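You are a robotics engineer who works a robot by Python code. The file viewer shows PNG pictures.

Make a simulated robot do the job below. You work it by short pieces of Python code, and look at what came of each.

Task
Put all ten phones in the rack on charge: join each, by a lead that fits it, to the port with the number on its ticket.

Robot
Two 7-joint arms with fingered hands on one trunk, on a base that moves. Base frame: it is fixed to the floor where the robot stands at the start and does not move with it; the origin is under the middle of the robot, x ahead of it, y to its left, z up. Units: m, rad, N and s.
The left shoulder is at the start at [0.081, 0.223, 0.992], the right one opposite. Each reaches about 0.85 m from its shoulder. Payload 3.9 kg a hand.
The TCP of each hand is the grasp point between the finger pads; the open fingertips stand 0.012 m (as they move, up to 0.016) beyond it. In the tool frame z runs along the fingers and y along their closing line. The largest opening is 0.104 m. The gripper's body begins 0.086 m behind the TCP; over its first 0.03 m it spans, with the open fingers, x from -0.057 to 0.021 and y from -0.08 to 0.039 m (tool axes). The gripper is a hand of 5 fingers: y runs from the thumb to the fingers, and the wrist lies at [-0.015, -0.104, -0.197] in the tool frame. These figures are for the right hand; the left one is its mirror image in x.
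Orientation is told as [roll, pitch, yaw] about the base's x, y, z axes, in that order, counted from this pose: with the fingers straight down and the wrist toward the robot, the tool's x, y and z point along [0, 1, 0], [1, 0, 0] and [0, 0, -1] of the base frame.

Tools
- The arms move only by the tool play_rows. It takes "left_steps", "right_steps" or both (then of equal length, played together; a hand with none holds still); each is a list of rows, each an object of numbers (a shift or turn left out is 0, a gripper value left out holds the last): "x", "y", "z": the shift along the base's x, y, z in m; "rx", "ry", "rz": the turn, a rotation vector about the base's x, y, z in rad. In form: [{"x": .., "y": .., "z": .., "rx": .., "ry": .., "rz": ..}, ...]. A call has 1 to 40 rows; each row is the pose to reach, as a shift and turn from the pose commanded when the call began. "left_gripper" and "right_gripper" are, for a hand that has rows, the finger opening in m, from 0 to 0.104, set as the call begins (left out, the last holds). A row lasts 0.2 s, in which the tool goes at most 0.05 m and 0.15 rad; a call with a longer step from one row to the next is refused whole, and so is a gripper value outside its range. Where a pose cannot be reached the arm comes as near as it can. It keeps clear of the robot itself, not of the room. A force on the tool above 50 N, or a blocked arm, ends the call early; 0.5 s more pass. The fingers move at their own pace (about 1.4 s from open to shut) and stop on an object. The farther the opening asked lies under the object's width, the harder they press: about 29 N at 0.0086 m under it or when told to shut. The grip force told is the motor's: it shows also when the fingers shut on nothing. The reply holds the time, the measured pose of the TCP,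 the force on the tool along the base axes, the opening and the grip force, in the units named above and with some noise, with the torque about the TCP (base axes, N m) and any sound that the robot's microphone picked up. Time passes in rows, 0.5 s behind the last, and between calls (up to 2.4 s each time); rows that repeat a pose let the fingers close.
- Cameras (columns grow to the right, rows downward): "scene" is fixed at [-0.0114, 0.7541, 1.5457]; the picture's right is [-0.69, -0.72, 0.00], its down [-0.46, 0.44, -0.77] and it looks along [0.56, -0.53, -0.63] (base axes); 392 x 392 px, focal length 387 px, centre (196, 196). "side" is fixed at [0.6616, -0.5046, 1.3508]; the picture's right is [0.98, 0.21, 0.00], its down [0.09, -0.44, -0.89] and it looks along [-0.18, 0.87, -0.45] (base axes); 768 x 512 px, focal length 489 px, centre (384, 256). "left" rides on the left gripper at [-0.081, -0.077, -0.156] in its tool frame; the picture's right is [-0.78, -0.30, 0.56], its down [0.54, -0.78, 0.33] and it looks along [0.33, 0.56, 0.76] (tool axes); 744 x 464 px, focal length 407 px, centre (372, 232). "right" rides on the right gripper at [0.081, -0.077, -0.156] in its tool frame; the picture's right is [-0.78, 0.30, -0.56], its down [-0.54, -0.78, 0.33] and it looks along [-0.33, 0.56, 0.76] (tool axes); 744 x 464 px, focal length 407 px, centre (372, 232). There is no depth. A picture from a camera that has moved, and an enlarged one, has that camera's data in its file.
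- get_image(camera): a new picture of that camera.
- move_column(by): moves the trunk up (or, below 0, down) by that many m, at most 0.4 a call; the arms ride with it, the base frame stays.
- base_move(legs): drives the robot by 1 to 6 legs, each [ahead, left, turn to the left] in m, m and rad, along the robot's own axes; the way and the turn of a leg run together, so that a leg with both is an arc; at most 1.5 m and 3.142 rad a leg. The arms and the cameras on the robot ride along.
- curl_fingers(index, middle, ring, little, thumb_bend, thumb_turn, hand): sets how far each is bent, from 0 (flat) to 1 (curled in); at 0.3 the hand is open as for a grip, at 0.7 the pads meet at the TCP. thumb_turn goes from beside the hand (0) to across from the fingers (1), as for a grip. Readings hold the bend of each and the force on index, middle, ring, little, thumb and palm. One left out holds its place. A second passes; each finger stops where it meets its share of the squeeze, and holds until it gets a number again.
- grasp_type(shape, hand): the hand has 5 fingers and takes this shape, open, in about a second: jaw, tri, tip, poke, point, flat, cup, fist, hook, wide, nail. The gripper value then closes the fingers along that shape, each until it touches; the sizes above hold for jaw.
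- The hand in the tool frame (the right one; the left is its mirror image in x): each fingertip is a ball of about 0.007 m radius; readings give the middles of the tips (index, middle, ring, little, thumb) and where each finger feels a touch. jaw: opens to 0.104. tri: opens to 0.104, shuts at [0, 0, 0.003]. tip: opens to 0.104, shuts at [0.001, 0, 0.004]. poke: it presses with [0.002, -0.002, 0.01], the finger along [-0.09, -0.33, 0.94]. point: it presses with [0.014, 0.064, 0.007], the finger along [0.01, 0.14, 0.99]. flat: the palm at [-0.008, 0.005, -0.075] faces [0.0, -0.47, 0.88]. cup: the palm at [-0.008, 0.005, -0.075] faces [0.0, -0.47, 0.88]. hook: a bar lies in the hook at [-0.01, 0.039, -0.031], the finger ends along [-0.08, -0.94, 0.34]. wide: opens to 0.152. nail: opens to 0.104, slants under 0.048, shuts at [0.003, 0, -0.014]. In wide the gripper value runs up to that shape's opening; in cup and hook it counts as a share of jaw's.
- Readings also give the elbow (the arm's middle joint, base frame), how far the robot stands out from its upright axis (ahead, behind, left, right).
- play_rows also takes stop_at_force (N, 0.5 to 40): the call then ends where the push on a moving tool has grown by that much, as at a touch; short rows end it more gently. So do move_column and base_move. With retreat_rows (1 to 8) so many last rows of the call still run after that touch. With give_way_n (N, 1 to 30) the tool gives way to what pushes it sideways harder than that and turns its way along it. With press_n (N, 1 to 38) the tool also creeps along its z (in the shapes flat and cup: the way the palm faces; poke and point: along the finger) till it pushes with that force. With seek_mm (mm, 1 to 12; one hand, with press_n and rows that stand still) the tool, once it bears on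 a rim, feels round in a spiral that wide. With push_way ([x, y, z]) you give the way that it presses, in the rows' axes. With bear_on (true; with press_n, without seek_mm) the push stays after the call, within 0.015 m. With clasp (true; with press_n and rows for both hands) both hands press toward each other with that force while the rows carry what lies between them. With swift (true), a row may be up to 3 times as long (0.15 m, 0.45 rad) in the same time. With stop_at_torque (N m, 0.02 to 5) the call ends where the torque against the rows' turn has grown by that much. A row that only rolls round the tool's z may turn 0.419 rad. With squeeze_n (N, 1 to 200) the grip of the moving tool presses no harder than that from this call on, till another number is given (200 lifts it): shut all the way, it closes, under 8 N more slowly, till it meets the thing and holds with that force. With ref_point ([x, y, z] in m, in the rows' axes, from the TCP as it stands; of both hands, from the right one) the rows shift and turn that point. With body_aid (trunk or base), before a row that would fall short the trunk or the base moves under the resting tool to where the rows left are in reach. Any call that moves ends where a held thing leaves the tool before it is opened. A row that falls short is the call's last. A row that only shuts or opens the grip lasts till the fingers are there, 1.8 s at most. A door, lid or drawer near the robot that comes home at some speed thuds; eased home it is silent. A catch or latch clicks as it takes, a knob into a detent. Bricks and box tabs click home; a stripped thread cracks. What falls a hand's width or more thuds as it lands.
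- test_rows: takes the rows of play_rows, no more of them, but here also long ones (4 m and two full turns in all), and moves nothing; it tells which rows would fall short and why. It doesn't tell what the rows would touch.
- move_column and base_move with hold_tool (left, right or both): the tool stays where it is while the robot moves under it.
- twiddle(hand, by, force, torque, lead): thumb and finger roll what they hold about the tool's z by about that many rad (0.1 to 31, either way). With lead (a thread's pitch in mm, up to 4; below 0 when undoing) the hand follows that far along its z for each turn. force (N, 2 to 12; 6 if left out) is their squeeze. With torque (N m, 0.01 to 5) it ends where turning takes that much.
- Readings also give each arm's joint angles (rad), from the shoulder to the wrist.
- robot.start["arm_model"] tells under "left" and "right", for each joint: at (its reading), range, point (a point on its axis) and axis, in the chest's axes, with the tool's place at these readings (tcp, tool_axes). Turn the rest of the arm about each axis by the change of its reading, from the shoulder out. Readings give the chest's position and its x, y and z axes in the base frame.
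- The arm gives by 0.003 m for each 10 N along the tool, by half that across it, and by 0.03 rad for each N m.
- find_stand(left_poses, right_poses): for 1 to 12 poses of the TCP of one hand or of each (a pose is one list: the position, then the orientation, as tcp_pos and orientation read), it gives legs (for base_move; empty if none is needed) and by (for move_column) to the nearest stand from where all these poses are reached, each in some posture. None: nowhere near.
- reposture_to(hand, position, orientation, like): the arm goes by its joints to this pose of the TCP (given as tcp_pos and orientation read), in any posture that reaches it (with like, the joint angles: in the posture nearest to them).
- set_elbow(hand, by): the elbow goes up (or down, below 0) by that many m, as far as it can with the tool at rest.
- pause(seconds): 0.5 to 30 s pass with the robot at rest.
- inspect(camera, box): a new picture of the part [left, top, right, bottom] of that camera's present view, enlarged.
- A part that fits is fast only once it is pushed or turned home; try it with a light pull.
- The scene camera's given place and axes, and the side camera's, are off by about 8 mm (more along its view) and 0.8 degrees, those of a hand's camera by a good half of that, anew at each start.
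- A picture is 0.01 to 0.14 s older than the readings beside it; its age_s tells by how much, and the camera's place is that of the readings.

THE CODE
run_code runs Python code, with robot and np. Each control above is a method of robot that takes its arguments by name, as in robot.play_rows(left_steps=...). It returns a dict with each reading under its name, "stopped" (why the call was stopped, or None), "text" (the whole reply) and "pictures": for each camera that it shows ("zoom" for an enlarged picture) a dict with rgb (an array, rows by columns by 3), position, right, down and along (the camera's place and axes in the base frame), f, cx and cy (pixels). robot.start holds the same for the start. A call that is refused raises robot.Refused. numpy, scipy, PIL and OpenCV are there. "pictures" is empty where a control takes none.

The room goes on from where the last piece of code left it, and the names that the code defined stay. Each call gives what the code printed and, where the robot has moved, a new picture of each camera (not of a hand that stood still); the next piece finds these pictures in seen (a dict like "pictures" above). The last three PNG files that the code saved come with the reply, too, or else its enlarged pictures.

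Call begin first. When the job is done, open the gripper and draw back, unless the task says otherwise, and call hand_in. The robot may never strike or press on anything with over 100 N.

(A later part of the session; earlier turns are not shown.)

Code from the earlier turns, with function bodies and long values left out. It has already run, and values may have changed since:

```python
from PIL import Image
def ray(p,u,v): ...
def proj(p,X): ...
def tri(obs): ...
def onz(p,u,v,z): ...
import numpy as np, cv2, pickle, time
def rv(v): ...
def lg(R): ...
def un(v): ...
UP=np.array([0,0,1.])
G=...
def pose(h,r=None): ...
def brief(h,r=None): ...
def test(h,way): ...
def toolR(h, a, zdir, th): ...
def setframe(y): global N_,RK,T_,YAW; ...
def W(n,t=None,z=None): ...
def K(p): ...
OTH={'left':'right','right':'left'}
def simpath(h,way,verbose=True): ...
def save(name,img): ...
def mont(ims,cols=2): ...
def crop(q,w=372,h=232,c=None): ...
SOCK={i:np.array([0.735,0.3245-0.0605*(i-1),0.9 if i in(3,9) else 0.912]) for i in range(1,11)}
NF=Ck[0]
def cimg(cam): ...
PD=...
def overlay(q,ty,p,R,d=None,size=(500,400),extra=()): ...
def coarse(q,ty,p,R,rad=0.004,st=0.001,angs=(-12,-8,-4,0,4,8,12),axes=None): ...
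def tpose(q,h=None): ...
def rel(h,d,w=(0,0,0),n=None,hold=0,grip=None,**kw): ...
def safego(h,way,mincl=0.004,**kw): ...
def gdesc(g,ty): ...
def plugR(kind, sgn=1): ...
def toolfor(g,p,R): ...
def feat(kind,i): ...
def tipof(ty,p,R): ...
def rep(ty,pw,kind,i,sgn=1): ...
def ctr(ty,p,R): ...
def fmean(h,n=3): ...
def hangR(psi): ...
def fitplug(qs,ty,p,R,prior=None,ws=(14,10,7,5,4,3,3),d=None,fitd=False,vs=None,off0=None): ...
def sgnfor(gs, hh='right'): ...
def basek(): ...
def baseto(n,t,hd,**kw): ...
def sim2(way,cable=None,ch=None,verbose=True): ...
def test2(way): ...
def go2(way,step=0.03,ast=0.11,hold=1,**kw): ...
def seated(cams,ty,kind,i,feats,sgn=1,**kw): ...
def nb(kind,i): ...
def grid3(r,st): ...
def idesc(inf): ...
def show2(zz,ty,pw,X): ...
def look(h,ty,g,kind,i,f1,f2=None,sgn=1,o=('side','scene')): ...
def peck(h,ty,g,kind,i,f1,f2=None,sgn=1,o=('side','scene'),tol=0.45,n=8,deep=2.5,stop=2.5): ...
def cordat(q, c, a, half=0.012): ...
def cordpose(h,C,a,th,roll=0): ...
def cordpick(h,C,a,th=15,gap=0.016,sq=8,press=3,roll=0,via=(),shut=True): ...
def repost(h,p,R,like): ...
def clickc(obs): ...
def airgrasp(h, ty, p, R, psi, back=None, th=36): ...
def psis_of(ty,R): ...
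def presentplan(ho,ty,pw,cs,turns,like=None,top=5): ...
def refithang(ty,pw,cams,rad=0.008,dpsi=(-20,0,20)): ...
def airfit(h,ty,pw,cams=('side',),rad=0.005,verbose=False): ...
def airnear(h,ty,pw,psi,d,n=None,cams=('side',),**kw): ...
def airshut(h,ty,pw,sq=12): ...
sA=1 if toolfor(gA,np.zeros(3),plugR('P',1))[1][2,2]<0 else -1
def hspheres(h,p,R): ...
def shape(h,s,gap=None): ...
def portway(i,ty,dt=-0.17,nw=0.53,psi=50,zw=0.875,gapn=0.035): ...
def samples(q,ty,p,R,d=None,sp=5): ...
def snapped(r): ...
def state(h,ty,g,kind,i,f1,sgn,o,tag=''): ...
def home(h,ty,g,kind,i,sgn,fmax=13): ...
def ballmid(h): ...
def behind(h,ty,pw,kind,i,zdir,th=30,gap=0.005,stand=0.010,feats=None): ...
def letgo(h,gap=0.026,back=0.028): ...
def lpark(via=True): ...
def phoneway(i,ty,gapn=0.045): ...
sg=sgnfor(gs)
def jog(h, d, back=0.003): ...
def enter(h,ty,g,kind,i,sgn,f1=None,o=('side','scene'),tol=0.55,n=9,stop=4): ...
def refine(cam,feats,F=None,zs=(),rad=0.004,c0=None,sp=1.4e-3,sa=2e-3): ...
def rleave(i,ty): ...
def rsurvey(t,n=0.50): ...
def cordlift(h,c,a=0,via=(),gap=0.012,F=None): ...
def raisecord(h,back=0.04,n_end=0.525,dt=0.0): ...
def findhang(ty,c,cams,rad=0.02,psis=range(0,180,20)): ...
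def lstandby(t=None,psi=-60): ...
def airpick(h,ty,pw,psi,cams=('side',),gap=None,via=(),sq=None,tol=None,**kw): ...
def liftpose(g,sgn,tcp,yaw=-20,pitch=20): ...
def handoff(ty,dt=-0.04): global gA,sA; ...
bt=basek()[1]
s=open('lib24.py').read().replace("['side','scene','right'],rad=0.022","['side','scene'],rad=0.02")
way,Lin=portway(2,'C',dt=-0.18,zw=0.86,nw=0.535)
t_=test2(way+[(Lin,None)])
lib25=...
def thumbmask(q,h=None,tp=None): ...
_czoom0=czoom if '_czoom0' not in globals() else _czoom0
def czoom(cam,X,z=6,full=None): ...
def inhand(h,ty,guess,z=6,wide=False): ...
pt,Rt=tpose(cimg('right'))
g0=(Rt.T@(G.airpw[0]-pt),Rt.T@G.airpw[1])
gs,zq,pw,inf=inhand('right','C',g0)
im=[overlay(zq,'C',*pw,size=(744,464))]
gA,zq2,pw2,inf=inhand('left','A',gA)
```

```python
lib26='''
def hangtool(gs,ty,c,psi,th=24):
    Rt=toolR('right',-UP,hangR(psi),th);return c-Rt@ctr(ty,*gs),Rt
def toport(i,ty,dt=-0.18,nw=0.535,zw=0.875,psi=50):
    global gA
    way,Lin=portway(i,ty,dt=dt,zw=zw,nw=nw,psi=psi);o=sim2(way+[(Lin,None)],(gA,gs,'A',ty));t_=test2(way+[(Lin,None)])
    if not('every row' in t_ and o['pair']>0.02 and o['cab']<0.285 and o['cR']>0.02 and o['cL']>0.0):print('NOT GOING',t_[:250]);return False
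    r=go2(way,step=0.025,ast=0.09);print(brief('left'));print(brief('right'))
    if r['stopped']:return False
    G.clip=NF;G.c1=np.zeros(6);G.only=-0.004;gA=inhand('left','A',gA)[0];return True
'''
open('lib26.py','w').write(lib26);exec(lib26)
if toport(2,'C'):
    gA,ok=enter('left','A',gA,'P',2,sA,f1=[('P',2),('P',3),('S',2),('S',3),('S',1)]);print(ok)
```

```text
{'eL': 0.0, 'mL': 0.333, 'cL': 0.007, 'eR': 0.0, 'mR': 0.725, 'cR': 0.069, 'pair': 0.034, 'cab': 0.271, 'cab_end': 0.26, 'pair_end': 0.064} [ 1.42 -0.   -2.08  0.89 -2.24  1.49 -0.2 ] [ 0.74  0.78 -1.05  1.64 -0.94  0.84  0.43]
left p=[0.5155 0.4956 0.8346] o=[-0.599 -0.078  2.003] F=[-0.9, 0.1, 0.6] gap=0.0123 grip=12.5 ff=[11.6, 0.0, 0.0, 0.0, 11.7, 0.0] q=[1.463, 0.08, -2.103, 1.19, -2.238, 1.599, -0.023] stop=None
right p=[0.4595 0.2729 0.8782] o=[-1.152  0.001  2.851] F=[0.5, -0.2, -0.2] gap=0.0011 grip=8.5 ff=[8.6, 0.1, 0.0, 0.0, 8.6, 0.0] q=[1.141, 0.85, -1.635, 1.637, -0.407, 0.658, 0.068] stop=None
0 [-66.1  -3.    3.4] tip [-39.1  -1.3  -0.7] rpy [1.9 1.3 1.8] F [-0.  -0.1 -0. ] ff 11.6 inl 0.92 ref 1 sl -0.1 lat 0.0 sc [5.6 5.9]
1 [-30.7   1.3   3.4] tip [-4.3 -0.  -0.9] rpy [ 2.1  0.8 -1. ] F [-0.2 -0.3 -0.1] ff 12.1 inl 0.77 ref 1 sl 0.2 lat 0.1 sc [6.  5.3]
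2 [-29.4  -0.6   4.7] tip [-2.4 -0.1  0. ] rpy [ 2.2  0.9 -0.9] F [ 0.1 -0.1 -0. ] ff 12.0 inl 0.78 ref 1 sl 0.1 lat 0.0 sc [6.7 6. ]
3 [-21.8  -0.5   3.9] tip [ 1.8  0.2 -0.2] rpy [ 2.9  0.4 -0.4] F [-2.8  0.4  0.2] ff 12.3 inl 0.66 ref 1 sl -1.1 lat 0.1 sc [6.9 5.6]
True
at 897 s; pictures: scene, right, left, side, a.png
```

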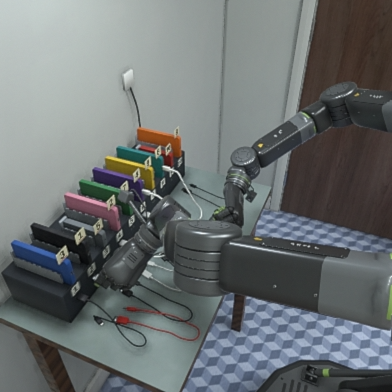

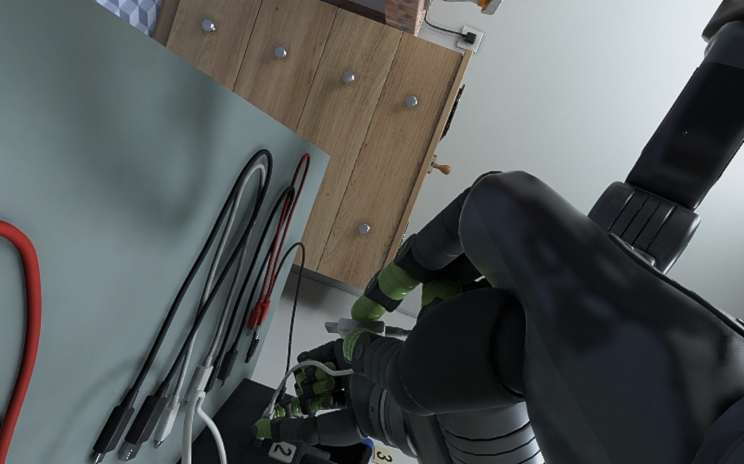

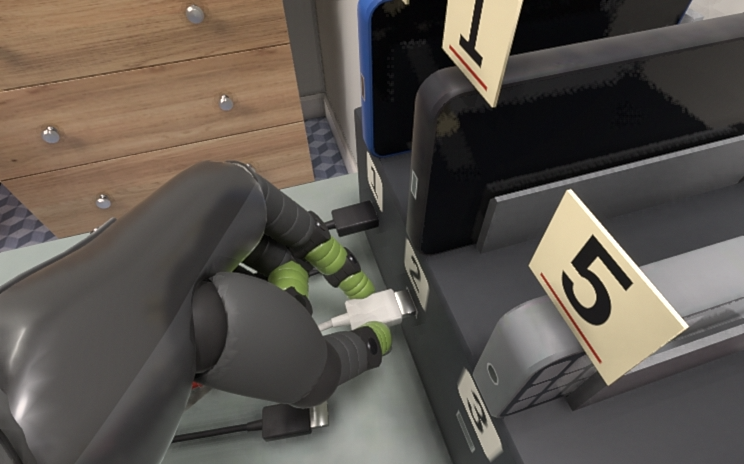

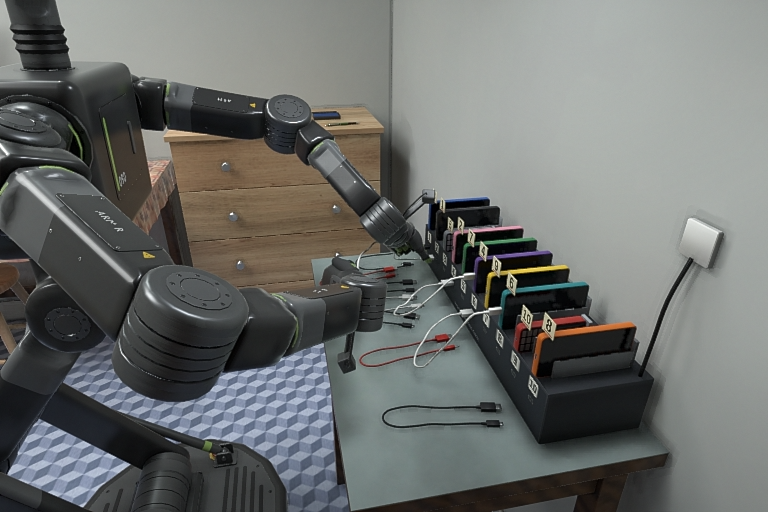

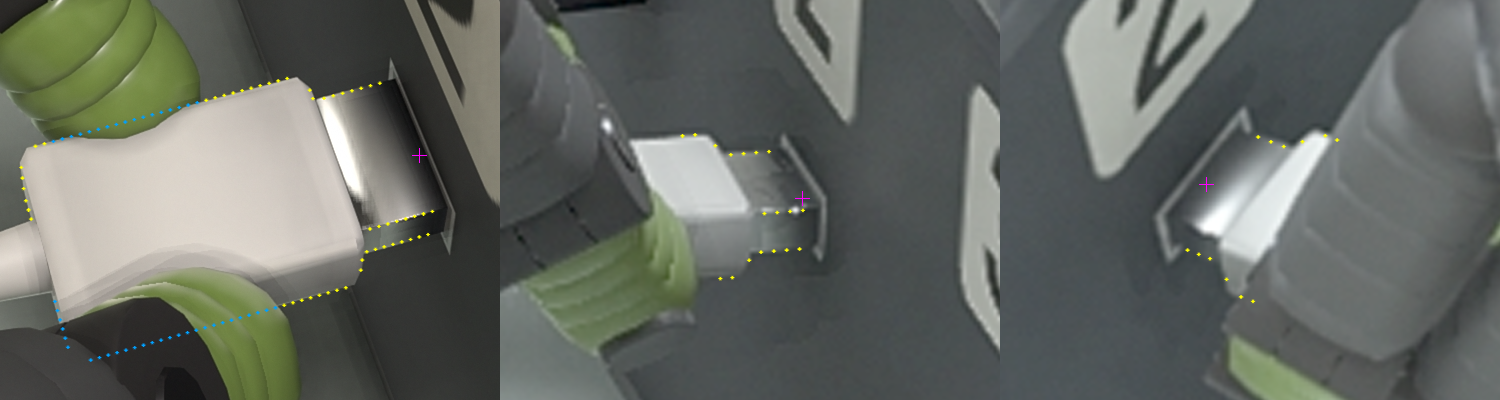

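```python
lib27='''
def pushbehind(h,ty,kind,i,sgn,cams,fmax=16,gap=0.005,th=33):
    L=PD[ty][3]*1e-3;fe=nb(kind,i)[:6]
    letgo(h);pw=seated(cams,ty,kind,i,fe,sgn=sgn,depths=np.arange(0.0016,L+0.0005,0.0009),angs=range(-12,13,3),pit=(0,4,8));d=K(tipof(ty,*pw)-feat(kind,i))[0]
    e=behind(h,ty,pw,kind,i,-UP,th=th,gap=gap,feats=fe)
    if max(abs(e[1]),abs(e[2]))>0.009:print('odd place');return False
    rel(h,W(0.0004,-e[1],-e[2]-0.0002),n=5,hold=1)
    D=max(0.003,L-d)+0.0075;r=rel(h,N_*D,n=int(D/0.0006),stop_at_force=fmax);print(brief(h));return snapped(r)
def finishA(i):
    G.used|={('P',i)};ok=home('left','A',gA,'P',i,sA,fmax=12)
    if not ok:ok=pushbehind('left','A','P',i,sA,['left','side'])
    print('snap',ok)
    letgo('left',back=0.014);seated(['left','side'],'A','P',i,nb('P',i)[:6],sgn=sA,depths=np.arange(0.005,0.0096,0.0008),angs=(-4,0,4),pit=(0,4));return ok
'''
open('lib27.py','w').write(lib27);exec(lib27)
ok=finishA(2)
```

```text
! ["stopped in row 17 (left hand): the force on the tool changed by as much as was asked; the commanded pose now lies on the row's line, as far along as the tool got"]
left p=[0.5574 0.5153 0.8343] o=[-0.611 -0.048  1.978] F=[-5.5, -2.4, -0.1] gap=0.0119 grip=12.0 ff=[11.3, 0.0, 0.0, 0.0, 12.3, 0.0] q=[1.438, 0.038, -2.093, 0.974, -2.243, 1.463, -0.154] stop=stopped in row 17 (left hand): the force on the tool changed by as much as was asked; the commanded pose now lies on the row's line, as far along as the tool got [[-0.001, 0.0128, 0.0043], [-0.0006, -0.0115, 0.0041]]
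seated? tip n,t,z [ 5.1 -0.1  0.1]  roll,pitchdown,yaw [-4.7 -1.9 -0.6] of 9 inl 0.72 score 14.5
off [-3.  -0.4 -0.2]
gap 0.0057 [0.1, 0.0] [[-0.0011, 0.0088, 0.0044], [-0.0003, -0.0113, 0.0021]]
  ! ["stopped in row 9 (left hand): the force on the tool changed by as much as was asked; the commanded pose now lies on the row's line, as far along as the tool got"]
balls at [-33.5   0.   -1.8] True [[-0.0047, 0.0078, 0.008], None, None, None, [-0.0052, -0.0075, 0.0058]]
left p=[0.5476 0.5109 0.8349] o=[-0.57   0.004  1.963] F=[-12.3, -8.1, -0.7] gap=0.0032 grip=0.0 ff=[3.3, 0.0, 0.0, 0.0, 14.0, 0.0] q=[1.459, 0.086, -2.066, 1.052, -2.211, 1.452, -0.162] stop=None
snap False
seated? tip n,t,z [ 5.4  0.5 -0.2]  roll,pitchdown,yaw [5.6 0.9 6.3] of 9 inl 0.95 score 13.6
at 934 s; pictures: scene, left, side, a.png
```

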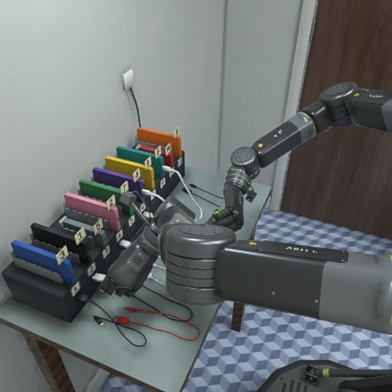

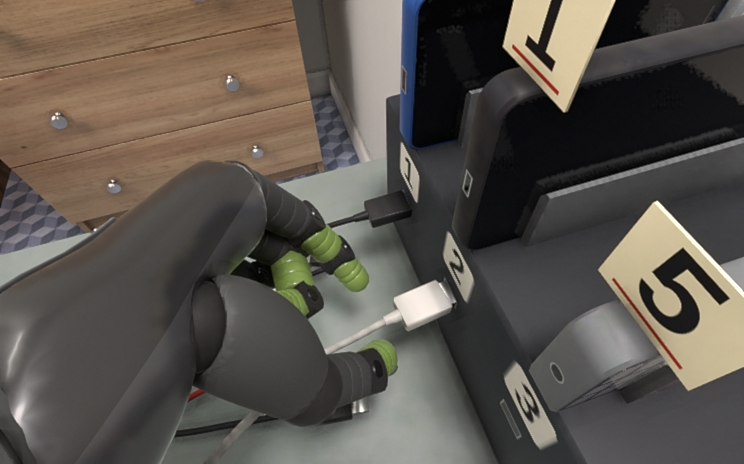

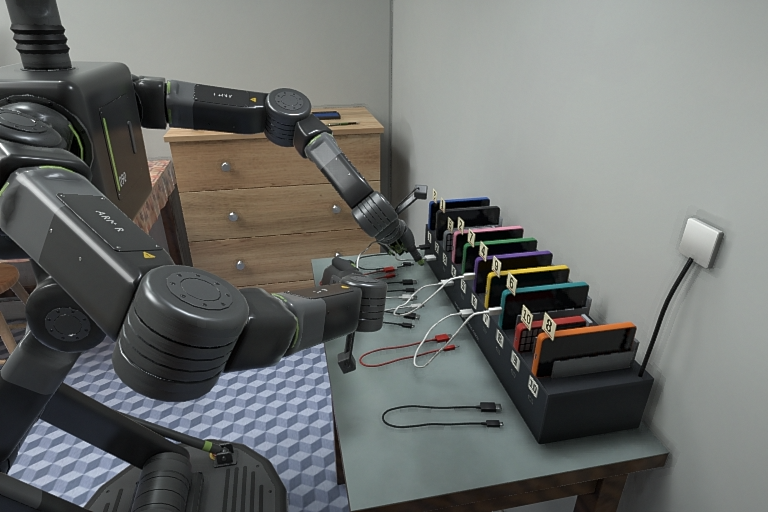

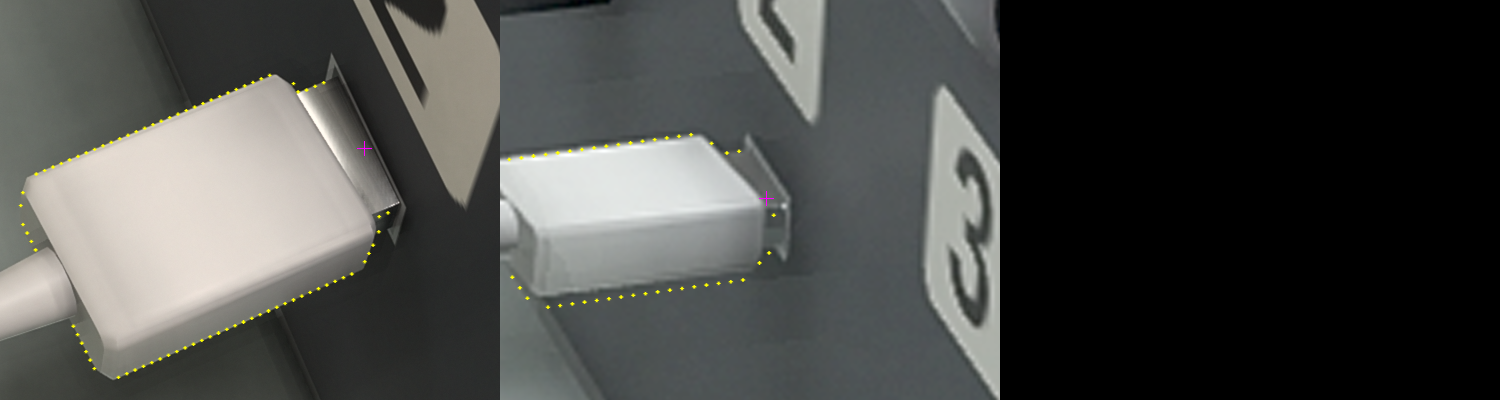

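```python
fe=nb('P',2)[:6]
pw=seated(['left','side'],'A','P',2,fe,sgn=sA,depths=np.arange(0.005,0.0096,0.0008),angs=(0,4,8),pit=(-3,0,4))
e=behind('left','A',pw,'P',2,-UP,th=33,gap=0.003,feats=fe)
rel('left',W(0.0004,-e[1],-e[2]-0.0002),n=5,hold=1);print(brief('left'),G.r.get('left_touch'))
pw=seated(['left','side'],'A','P',2,fe,sgn=sA,depths=np.arange(0.005,0.0096,0.0008),angs=(-4,0,4,8),pit=(-3,0,4))
```

```text
seated? tip n,t,z [ 5.4  0.6 -0.3]  roll,pitchdown,yaw [3.9 1.4 6.9] of 9 inl 0.80 score 14.0
off [-3.5 -0.6  0.4]
gap 0.0057 [2.0, 1.1] [[-0.0025, 0.0066, 0.0032], [-0.0013, -0.0082, 0.0024]]
  ! ["stopped in row 2 (left hand): the force on the tool changed by as much as was asked; the commanded pose now lies on the row's line, as far along as the tool got"]
balls at [-37.7  -4.8   0.4] True [[-0.002, 0.0024, 0.0049], None, None, None, [-0.0034, -0.0034, 0.0047]]
left p=[0.5393 0.5105 0.8356] o=[-0.581  0.     1.979] F=[-2.7, -0.4, 0.8] gap=0.0017 grip=1.2 ff=[0.9, 0.0, 0.1, 0.0, 1.1, 0.1] q=[1.468, 0.103, -2.07, 1.115, -2.222, 1.484, -0.11] stop=None [[-0.0011, 0.0018, 0.0059], None, None, None, [-0.0013, -0.0019, 0.0051]]
seated? tip n,t,z [5.1 0.2 0.1]  roll,pitchdown,yaw [-0.5 -1.8 -0.7] of 9 inl 0.67 score 14.4
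at 950 s; pictures: scene, left, side, a.png
```

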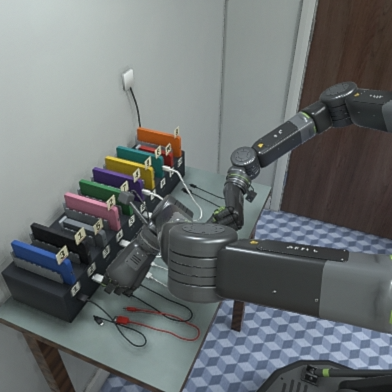

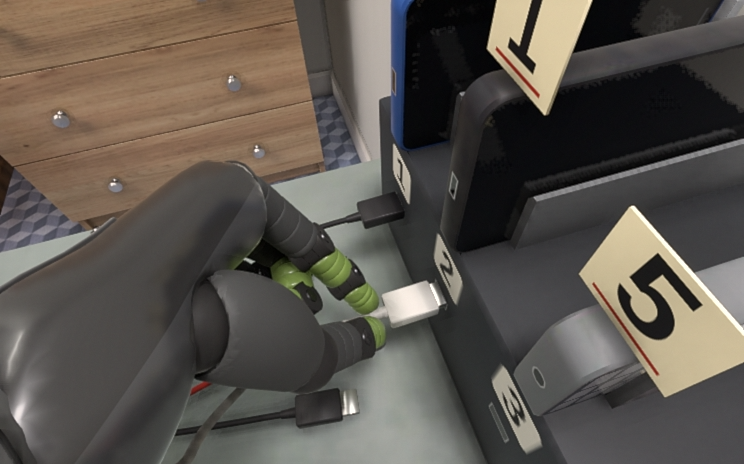

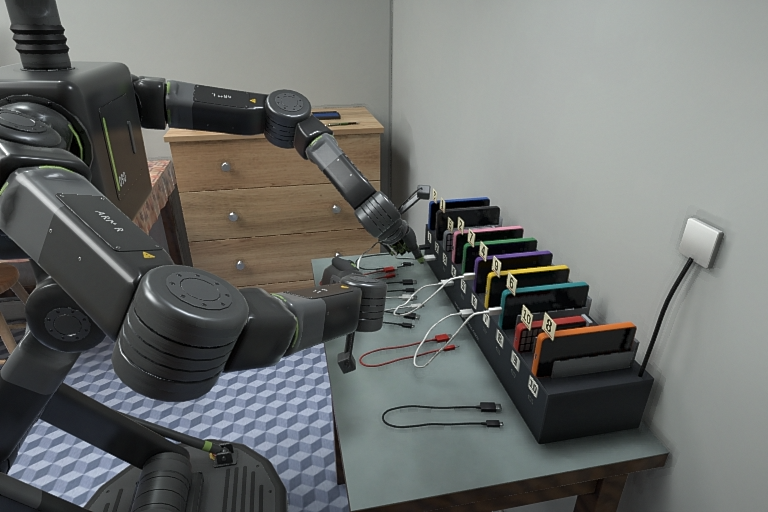

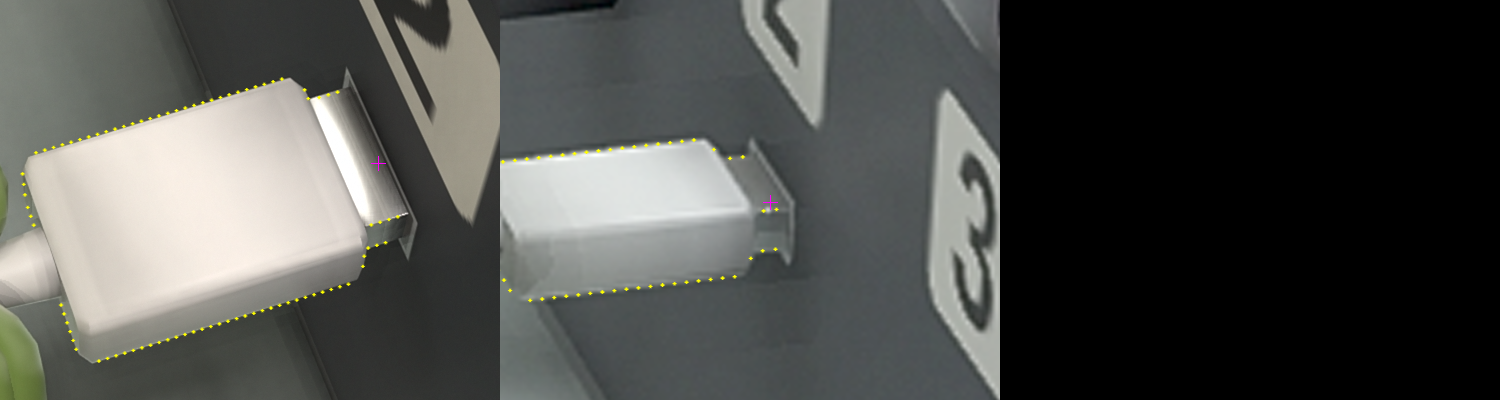

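```python
for d in (0.007,0.003,0.003,0.003):
    r=rel('left',N_*d,n=int(d/0.0006),hold=1,stop_at_force=12);F=K(np.array(r['left_contact_force']));print(np.round(K(pose('left')[0]-feat('P',2))*1000,1),np.round(F,1),r['left_finger forces'][::4],r['left_fingertips'][::4])
    if snapped(r) or F[0]<-18:break
pw=seated(['left','side'],'A','P',2,fe,sgn=sA,depths=np.arange(0.005,0.0096,0.0008),angs=(-4,0,4,8),pit=(-3,0,4))
```

```text
[-34.4   2.    3.6] [-7.9  0.1  0.6] [6.1, 1.8] [[-0.0018, 0.0079, 0.0049], [0.0015, -0.0082, 0.0028]]
[-34.7   0.7   4.7] [-12.9   2.3  -0.1] [11.6, 2.1] [[-0.0012, 0.0088, 0.0047], [0.0015, -0.0082, 0.0028]]
[-32.3   2.8   3.6] [-15.    2.2  -0.2] [13.0, 2.7] [[-0.0012, 0.0088, 0.0047], [0.0019, -0.0064, 0.0032]]
[-31.8   3.    3.7] [-18.7   1.9   1.1] [16.4, 3.1] [[-0.0012, 0.0088, 0.0047], [0.0031, -0.0066, 0.003]]
seated? tip n,t,z [ 7.2 -0.5  0.5]  roll,pitchdown,yaw [-6.9 -6.  -6.8] of 9 inl 0.91 score 14.8
at 959 s; pictures: scene, left, side, a.png
```

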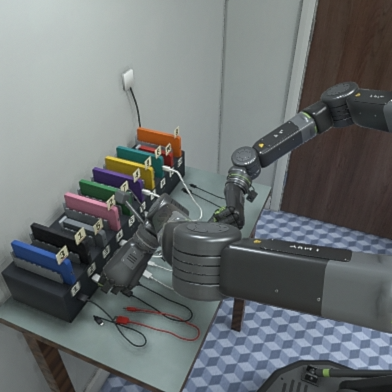

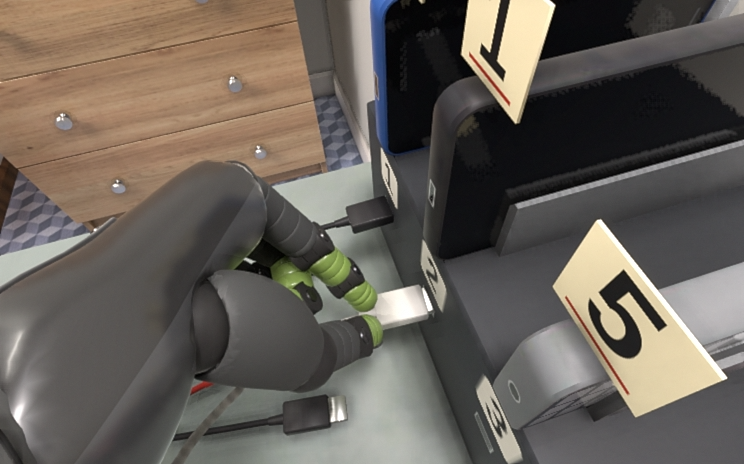

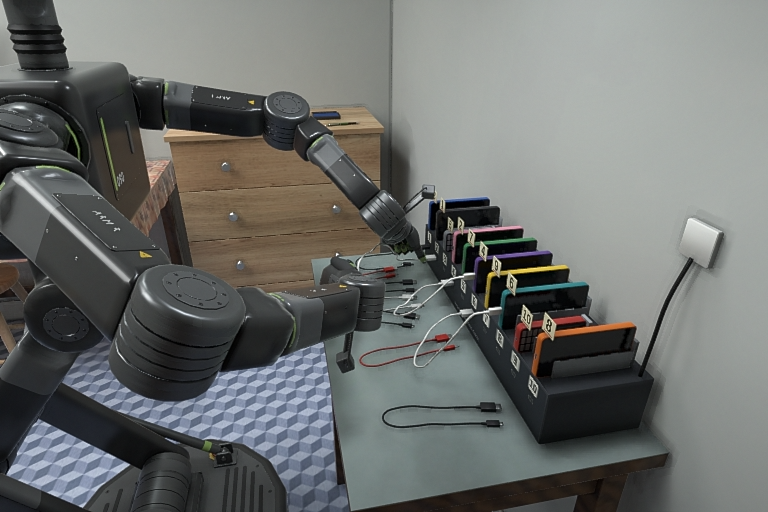

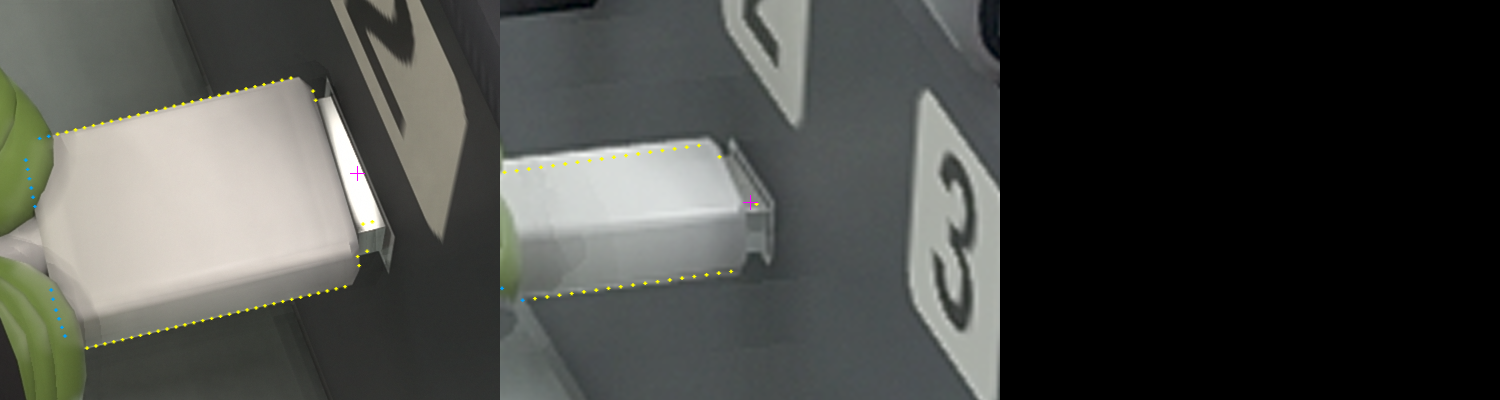

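```python
for k in range(3):
    r=rel('left',W(0,-0.002,0.0003),n=4,hold=1);F=K(np.array(r['left_contact_force']));print(np.round(K(pose('left')[0]-feat('P',2))*1000,1),np.round(F,1),r['left_finger forces'][::4])
    if snapped(r):break
pw=seated(['left','side'],'A','P',2,fe,sgn=sA,depths=np.arange(0.0066,0.0096,0.0008),angs=(-6,-3,0,3,6),pit=(0,4))
```

```text
! ['heard: snap']
[-29.4   0.2   5.3] [-17.4   1.7   2.7] [17.5, 2.3]
seated? tip n,t,z [ 9.1 -0.4  0.5]  roll,pitchdown,yaw [-6.9 -4.7 -4.7] of 9 inl 0.96 score 14.8
at 963 s; pictures: scene, side, a.png
```

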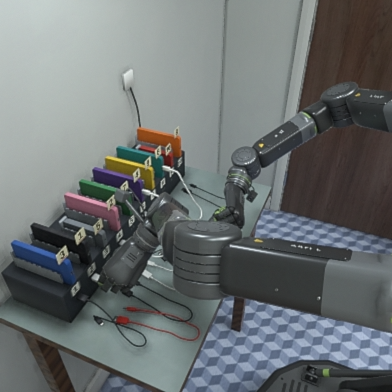

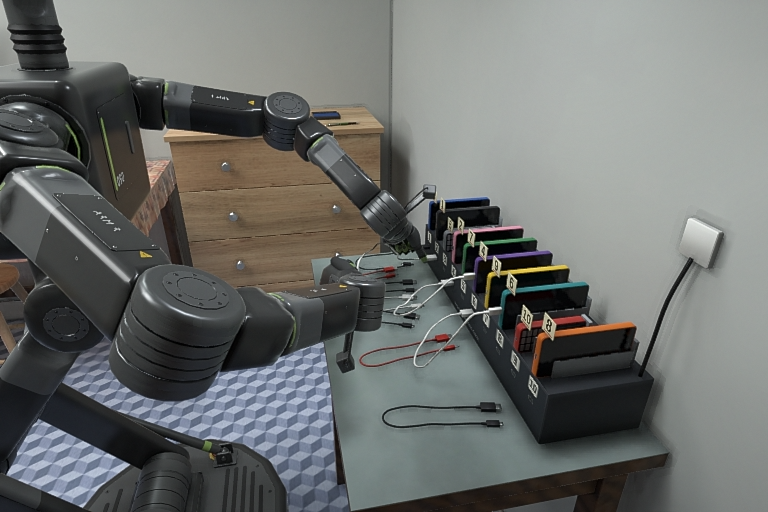

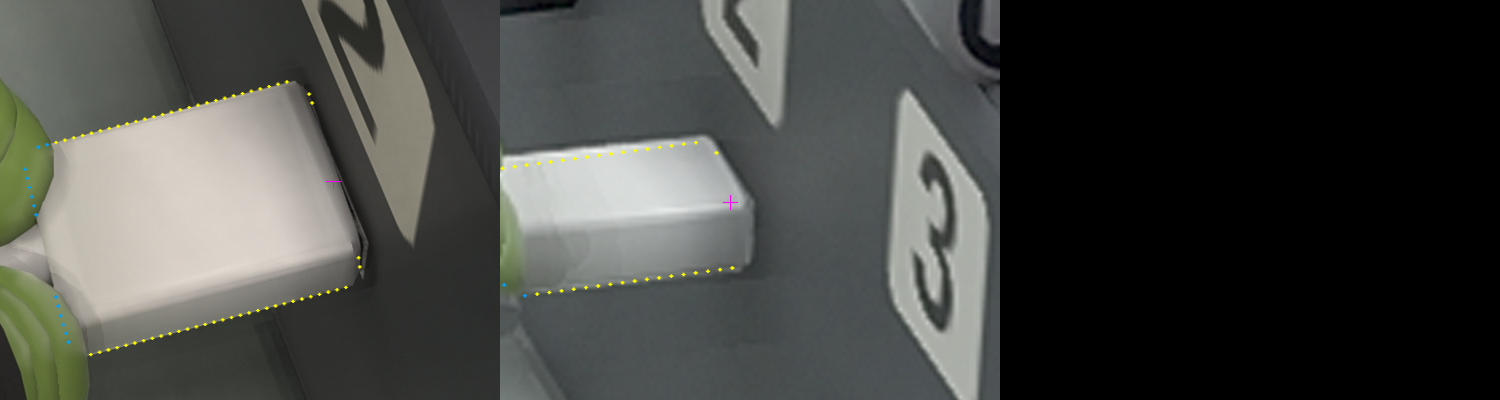

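```python
lib28='''
def wiggle(h,amp=0.002,fgoal=14,cycles=3,adv=0.0015,first=1,vert=0.0007):
    # keep pushing and rock the tail from side to side till it snaps
    pos=0
    for k in range(2*cycles):
        F=K(np.array(G.r.get(h+'_mean force',G.r[h+'_contact_force'])));s=first*(1 if k%2==0 else -1);tgt=s*amp*(1+0.15*k)
        dn=float(np.clip((fgoal+F[0])*0.0006,-0.001,adv*2));dz=vert*(1,0,-2,0,2,-1)[k%6]
        r=rel(h,W(dn,tgt-pos,dz),n=max(3,int(abs(tgt-pos)/0.0007)),hold=2);pos=tgt
        print('   wig',k,np.round(K(np.array(r.get(h+'_mean force',r[h+'_contact_force']))),1),r[h+'_finger forces'][::4])
        if snapped(r):rel(h,W(0,-pos*0.6,0),n=2);return True
        if r['stopped']:break
    rel(h,W(0,-pos,0),n=3);return False
def pushbehind(h,ty,kind,i,sgn,cams,fmax=13,gap=0.0035,th=33):
    L=PD[ty][3]*1e-3;fe=nb(kind,i)[:6]
    letgo(h);pw=seated(cams,ty,kind,i,fe,sgn=sgn,depths=np.arange(0.0016,L+0.0005,0.0009),angs=range(-12,13,3),pit=(0,4,8));d=K(tipof(ty,*pw)-feat(kind,i))[0]
    e=behind(h,ty,pw,kind,i,-UP,th=th,gap=gap,feats=fe)
    if max(abs(e[1]),abs(e[2]))>0.009:print('odd place');return False
    rel(h,W(0.0004,-e[1],-e[2]-0.0002),n=5,hold=1)
    for k in range(5):
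        r=rel(h,N_*0.004,n=7,hold=2);F=K(np.array(r.get(h+'_mean force',r[h+'_contact_force'])));print('   push',np.round(F,1),r[h+'_finger forces'][::4])
        if snapped(r):return True
        if F[0]<-10.5 or r['stopped']:break
    ff=r[h+'_finger forces'];s=1 if ff[4]>ff[0] else -1
    return wiggle(h,amp=0.002,fgoal=15.5,first=s if h=='left' else -s)
def tophone(i,ty,dt=0.11):
    global gs,sg
    baseto(0.075,SOCK[i][1]+dt,0,hold_tool='right')
    gs,zq,pw,inf=inhand('right',ty,gs,wide=True);print(gdesc(gs,ty),round(inf['inl'],2));sg=sgnfor(gs)
    way=phoneway(i,ty);Rin=toolfor(gs,feat('S',i),plugR('S',sg));res=simpath('right',way+[Rin]);t_=test('right',way+[Rin])
    if 'every row' not in t_ or res[:,2].min()<-0.001:print('NOT GOING',t_[:250]);return False
    r=safego('right',way,ast=0.08,hold=1);print(brief('right'))
    if r is None or r['stopped']:return False
    G.c1=np.zeros(6);G.only=0.0015;G.clip=SOCK[i][0]
    gs,zq,pw,inf=inhand('right',ty,gs,wide=True);print(gdesc(gs,ty),round(inf['inl'],2),rep(ty,pw,'S',i,sg));return True
'''
open('lib28.py','w').write(lib28);exec(lib28)
letgo('left',back=0.012);pw=seated(['left','side'],'A','P',2,fe,sgn=sA,depths=np.arange(0.007,0.0096,0.0008),angs=(-3,0,3),pit=(0,3));im1=np.array(Image.open('a.png'))
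r=lpark();print(brief('left'))
if tophone(4,'C'):
    gs,ok=enter('right','C',gs,'S',4,sg,f1=[('S',4),('P',5),('S',5),('P',7)],o=('side',));print(ok)
save('b.png',im1[:,:1000])
```

```text
seated? tip n,t,z [ 9.2 -0.1  0.3]  roll,pitchdown,yaw [-7.5 -3.9 -0.9] of 9 inl 0.98 score 14.9
left p=[0.3023 0.5657 1.0602] o=[-0.435  0.     1.332] F=[-0.1, -0.2, 0.1] gap=0.0243 grip=0.1 ff=[0.1, 0.0, 0.0, 0.0, 0.1, 0.0] q=[2.187, 1.157, -2.049, 2.391, -2.131, 1.496, -0.824] stop=None
base [ 0.069  0.244 -0.255] None []
c(tool) [-0.9 -1.5  7.5] axis [ 0.764 -0.197  0.614] y [-0.615  0.066  0.786] 0.95
sim maxerr 0.000 minmarg 0.38 clear 0.003 other 0.196 [ 1.59 -0.02 -2.04  0.94 -2.05  1.58 -0.07]
right p=[0.565  0.3868 0.921 ] o=[ 0.662  0.066 -1.367] F=[0.6, 0.2, -0.1] gap=0.0005 grip=8.3 ff=[8.4, 0.0, 0.0, 0.0, 8.5, 0.0] q=[1.689, 0.054, -2.122, 1.241, -1.962, 1.618, 0.124] stop=None
c(tool) [-1.  -1.5  7.7] axis [ 0.765 -0.19   0.616] y [-0.616  0.065  0.785] 0.89 tip n,t,z [-37.9  -2.1   1.5]  roll,pitchdown,yaw [ 0.1  0.2 -0.6]
0 [-59.6  -2.5   9.3] tip [-40.   -0.8   2. ] rpy [ 0.2  0.2 -0.7] F [-0.1  0.1 -0. ] ff 8.5 inl 0.88 ref 1 sl -0.7 lat 0.1 sc [7.3]
1 [-26.7  -1.6   5.3] tip [-6.5  1.1 -0.9] rpy [-0.1 -0.6  1.4] F [-0.1 -0.2 -0. ] ff 8.4 inl 0.88 ref 1 sl -0.3 lat 0.1 sc [7.5]
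2 [-24.5  -3.9   6.9] tip [-3.7  0.4  0. ] rpy [-0.3 -1.1  1.7] F [ 0.2  0.6 -0. ] ff 8.4 inl 0.87 ref 1 sl 0.0 lat 0.0 sc [5.5]
  ! ["stopped in row 13 (right hand): the force on the tool changed by as much as was asked; the commanded pose now lies on the row's line, as far along as the tool got"]
3 [-18.6  -2.3   6.8] tip [ 1.8  0.2 -0.4] rpy [-0.3 -4.4  3.9] F [-2.6  0.1  0.3] ff 8.8 inl 0.85 ref 1 sl 1.0 lat 0.1 sc [7.4]
True
at 1003 s; pictures: scene, right, left, side, a.png, b.png
```

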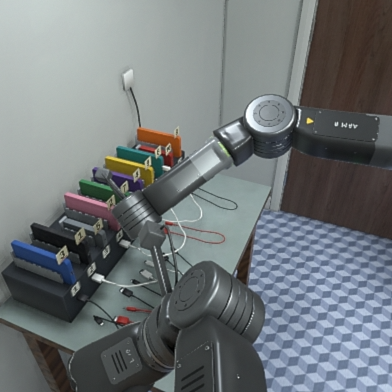

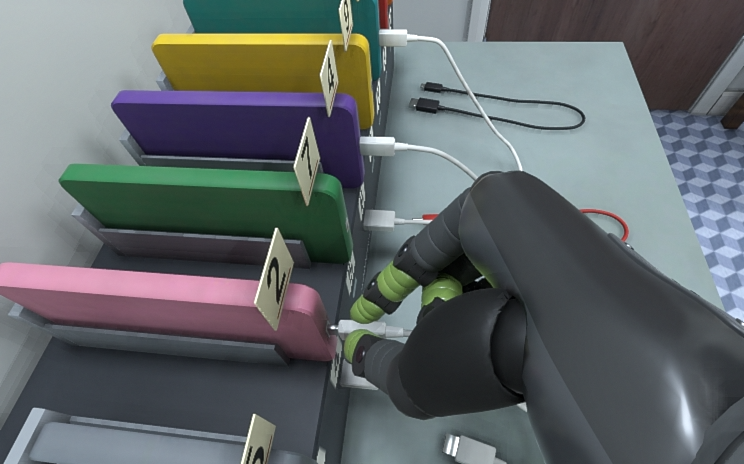

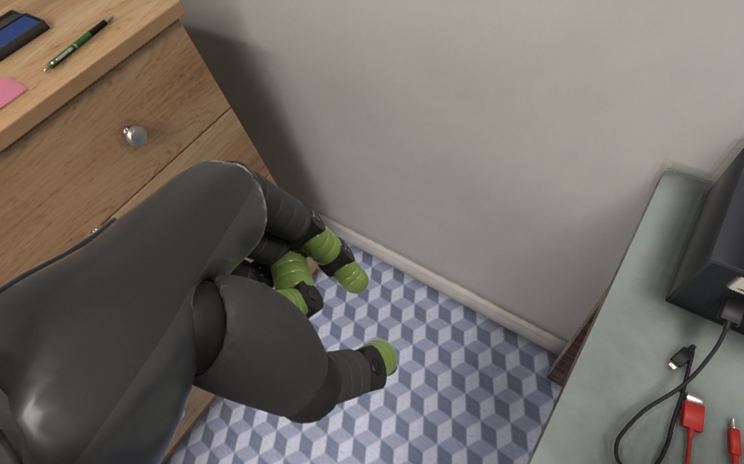

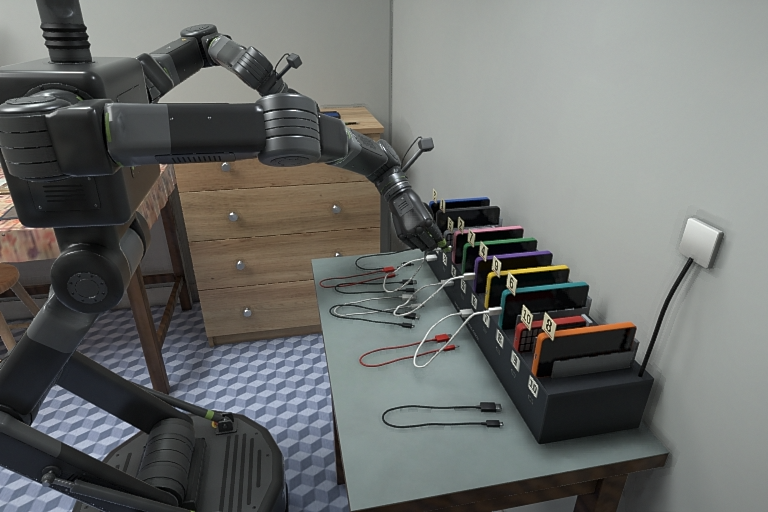

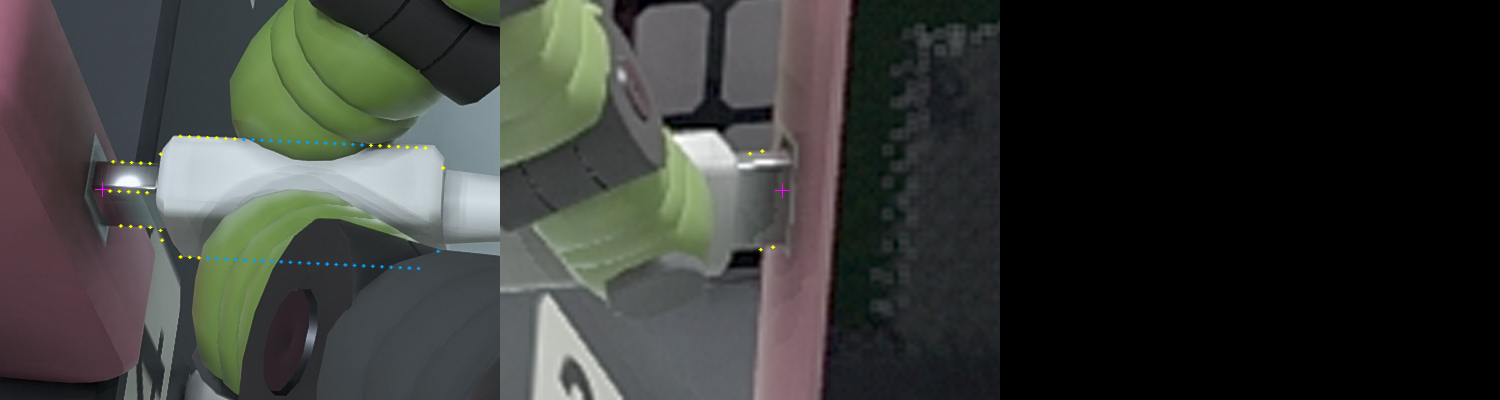

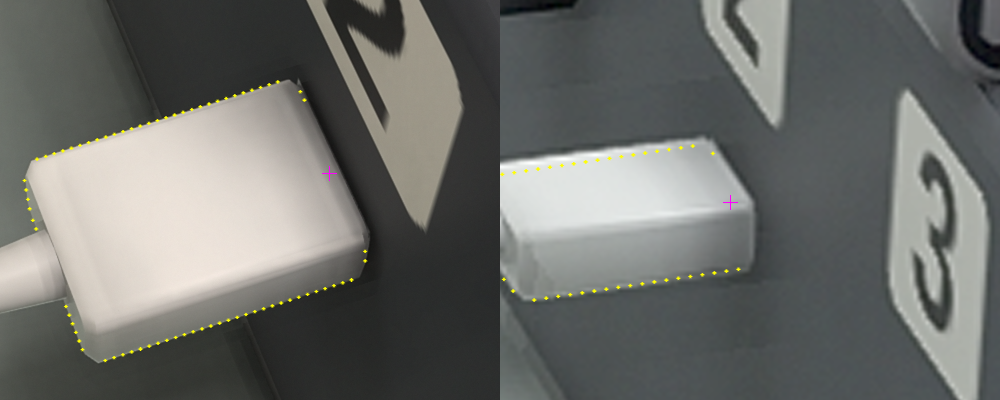

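```python
ok=home('right','C',gs,'S',4,sg);print(ok)
if ok:
    pw=rleave(4,'C');G.clip=None;im1=np.array(Image.open('a.png'))[:,:1000]
    r=rsurvey(0.17,0.47)
Fl=cimg('left');Fsd=cimg('side')
for name,(u,v) in dict(knob=(135,135),corner=(180,5),foot=(320,225)).items():print(name,np.round(K(ray(Fl,u,v)[1]),3))
print('side foot',K(onz(Fsd,210,345,0)),K(onz(Fsd,330,335,0)));print(K(tri([(Fl,135,135),(Fsd,335,161)])[0]),tri([(Fl,135,135),(Fsd,335,161)])[1])
print([l for l in G.r['text'].split('\n') if l.startswith('stands')])
```

```text
right p=[0.6095 0.4084 0.9225] o=[ 0.673  0.061 -1.348] F=[-5.3, -1.9, 4.3] gap=0.0001 grip=8.8 ff=[8.6, 0.1, 0.1, 0.0, 8.4, 0.0] q=[1.58, -0.017, -2.03, 0.923, -2.079, 1.569, -0.087] stop=None [[0.0021, 0.0056, 0.0038], [-0.0024, -0.0076, 0.0021]]
False
knob [ 0.167  0.848 -0.503]
corner [ 0.401  0.843 -0.359]
foot [ 0.291  0.543 -0.788]
side foot [0.0009 1.186  0.    ] [0.5391 1.155  0.    ]
[0.5938 1.1357 0.8269] [array([ 0.7, -1.1]), array([-0.6,  0.2])]
['stands out: [0.667, 0.363, 0.586, 0.283]']
at 1007 s; pictures: scene, right, side
```

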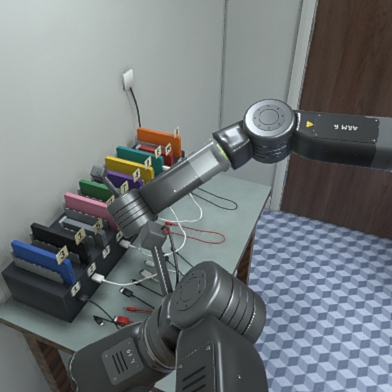

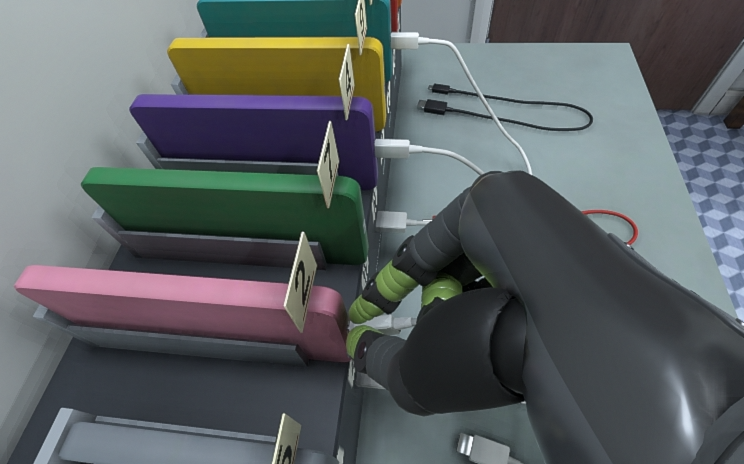

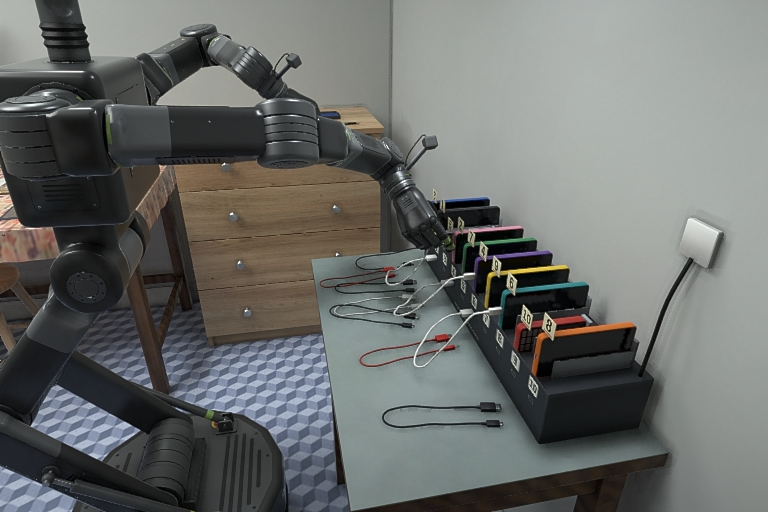

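```python
print(fmean('right'),G.r.get('right_touch'))
X=feat('S',4)-N_*0.012
save('a.png',mont([czoom('right',X),cv2.resize(crop(czoom('side',X),248,155),(744,464),interpolation=cv2.INTER_CUBIC),czoom('left',X,z=4) if 0<proj(cimg('left'),X)[0]<744 else czoom('scene',X)]))
```

```text
[-5.0095 -0.2112  4.7   ] [[0.0006, 0.0025, 0.0047], None, None, None, [-0.0011, -0.0039, 0.003]]
at 1008 s; pictures: scene, side, a.png
```

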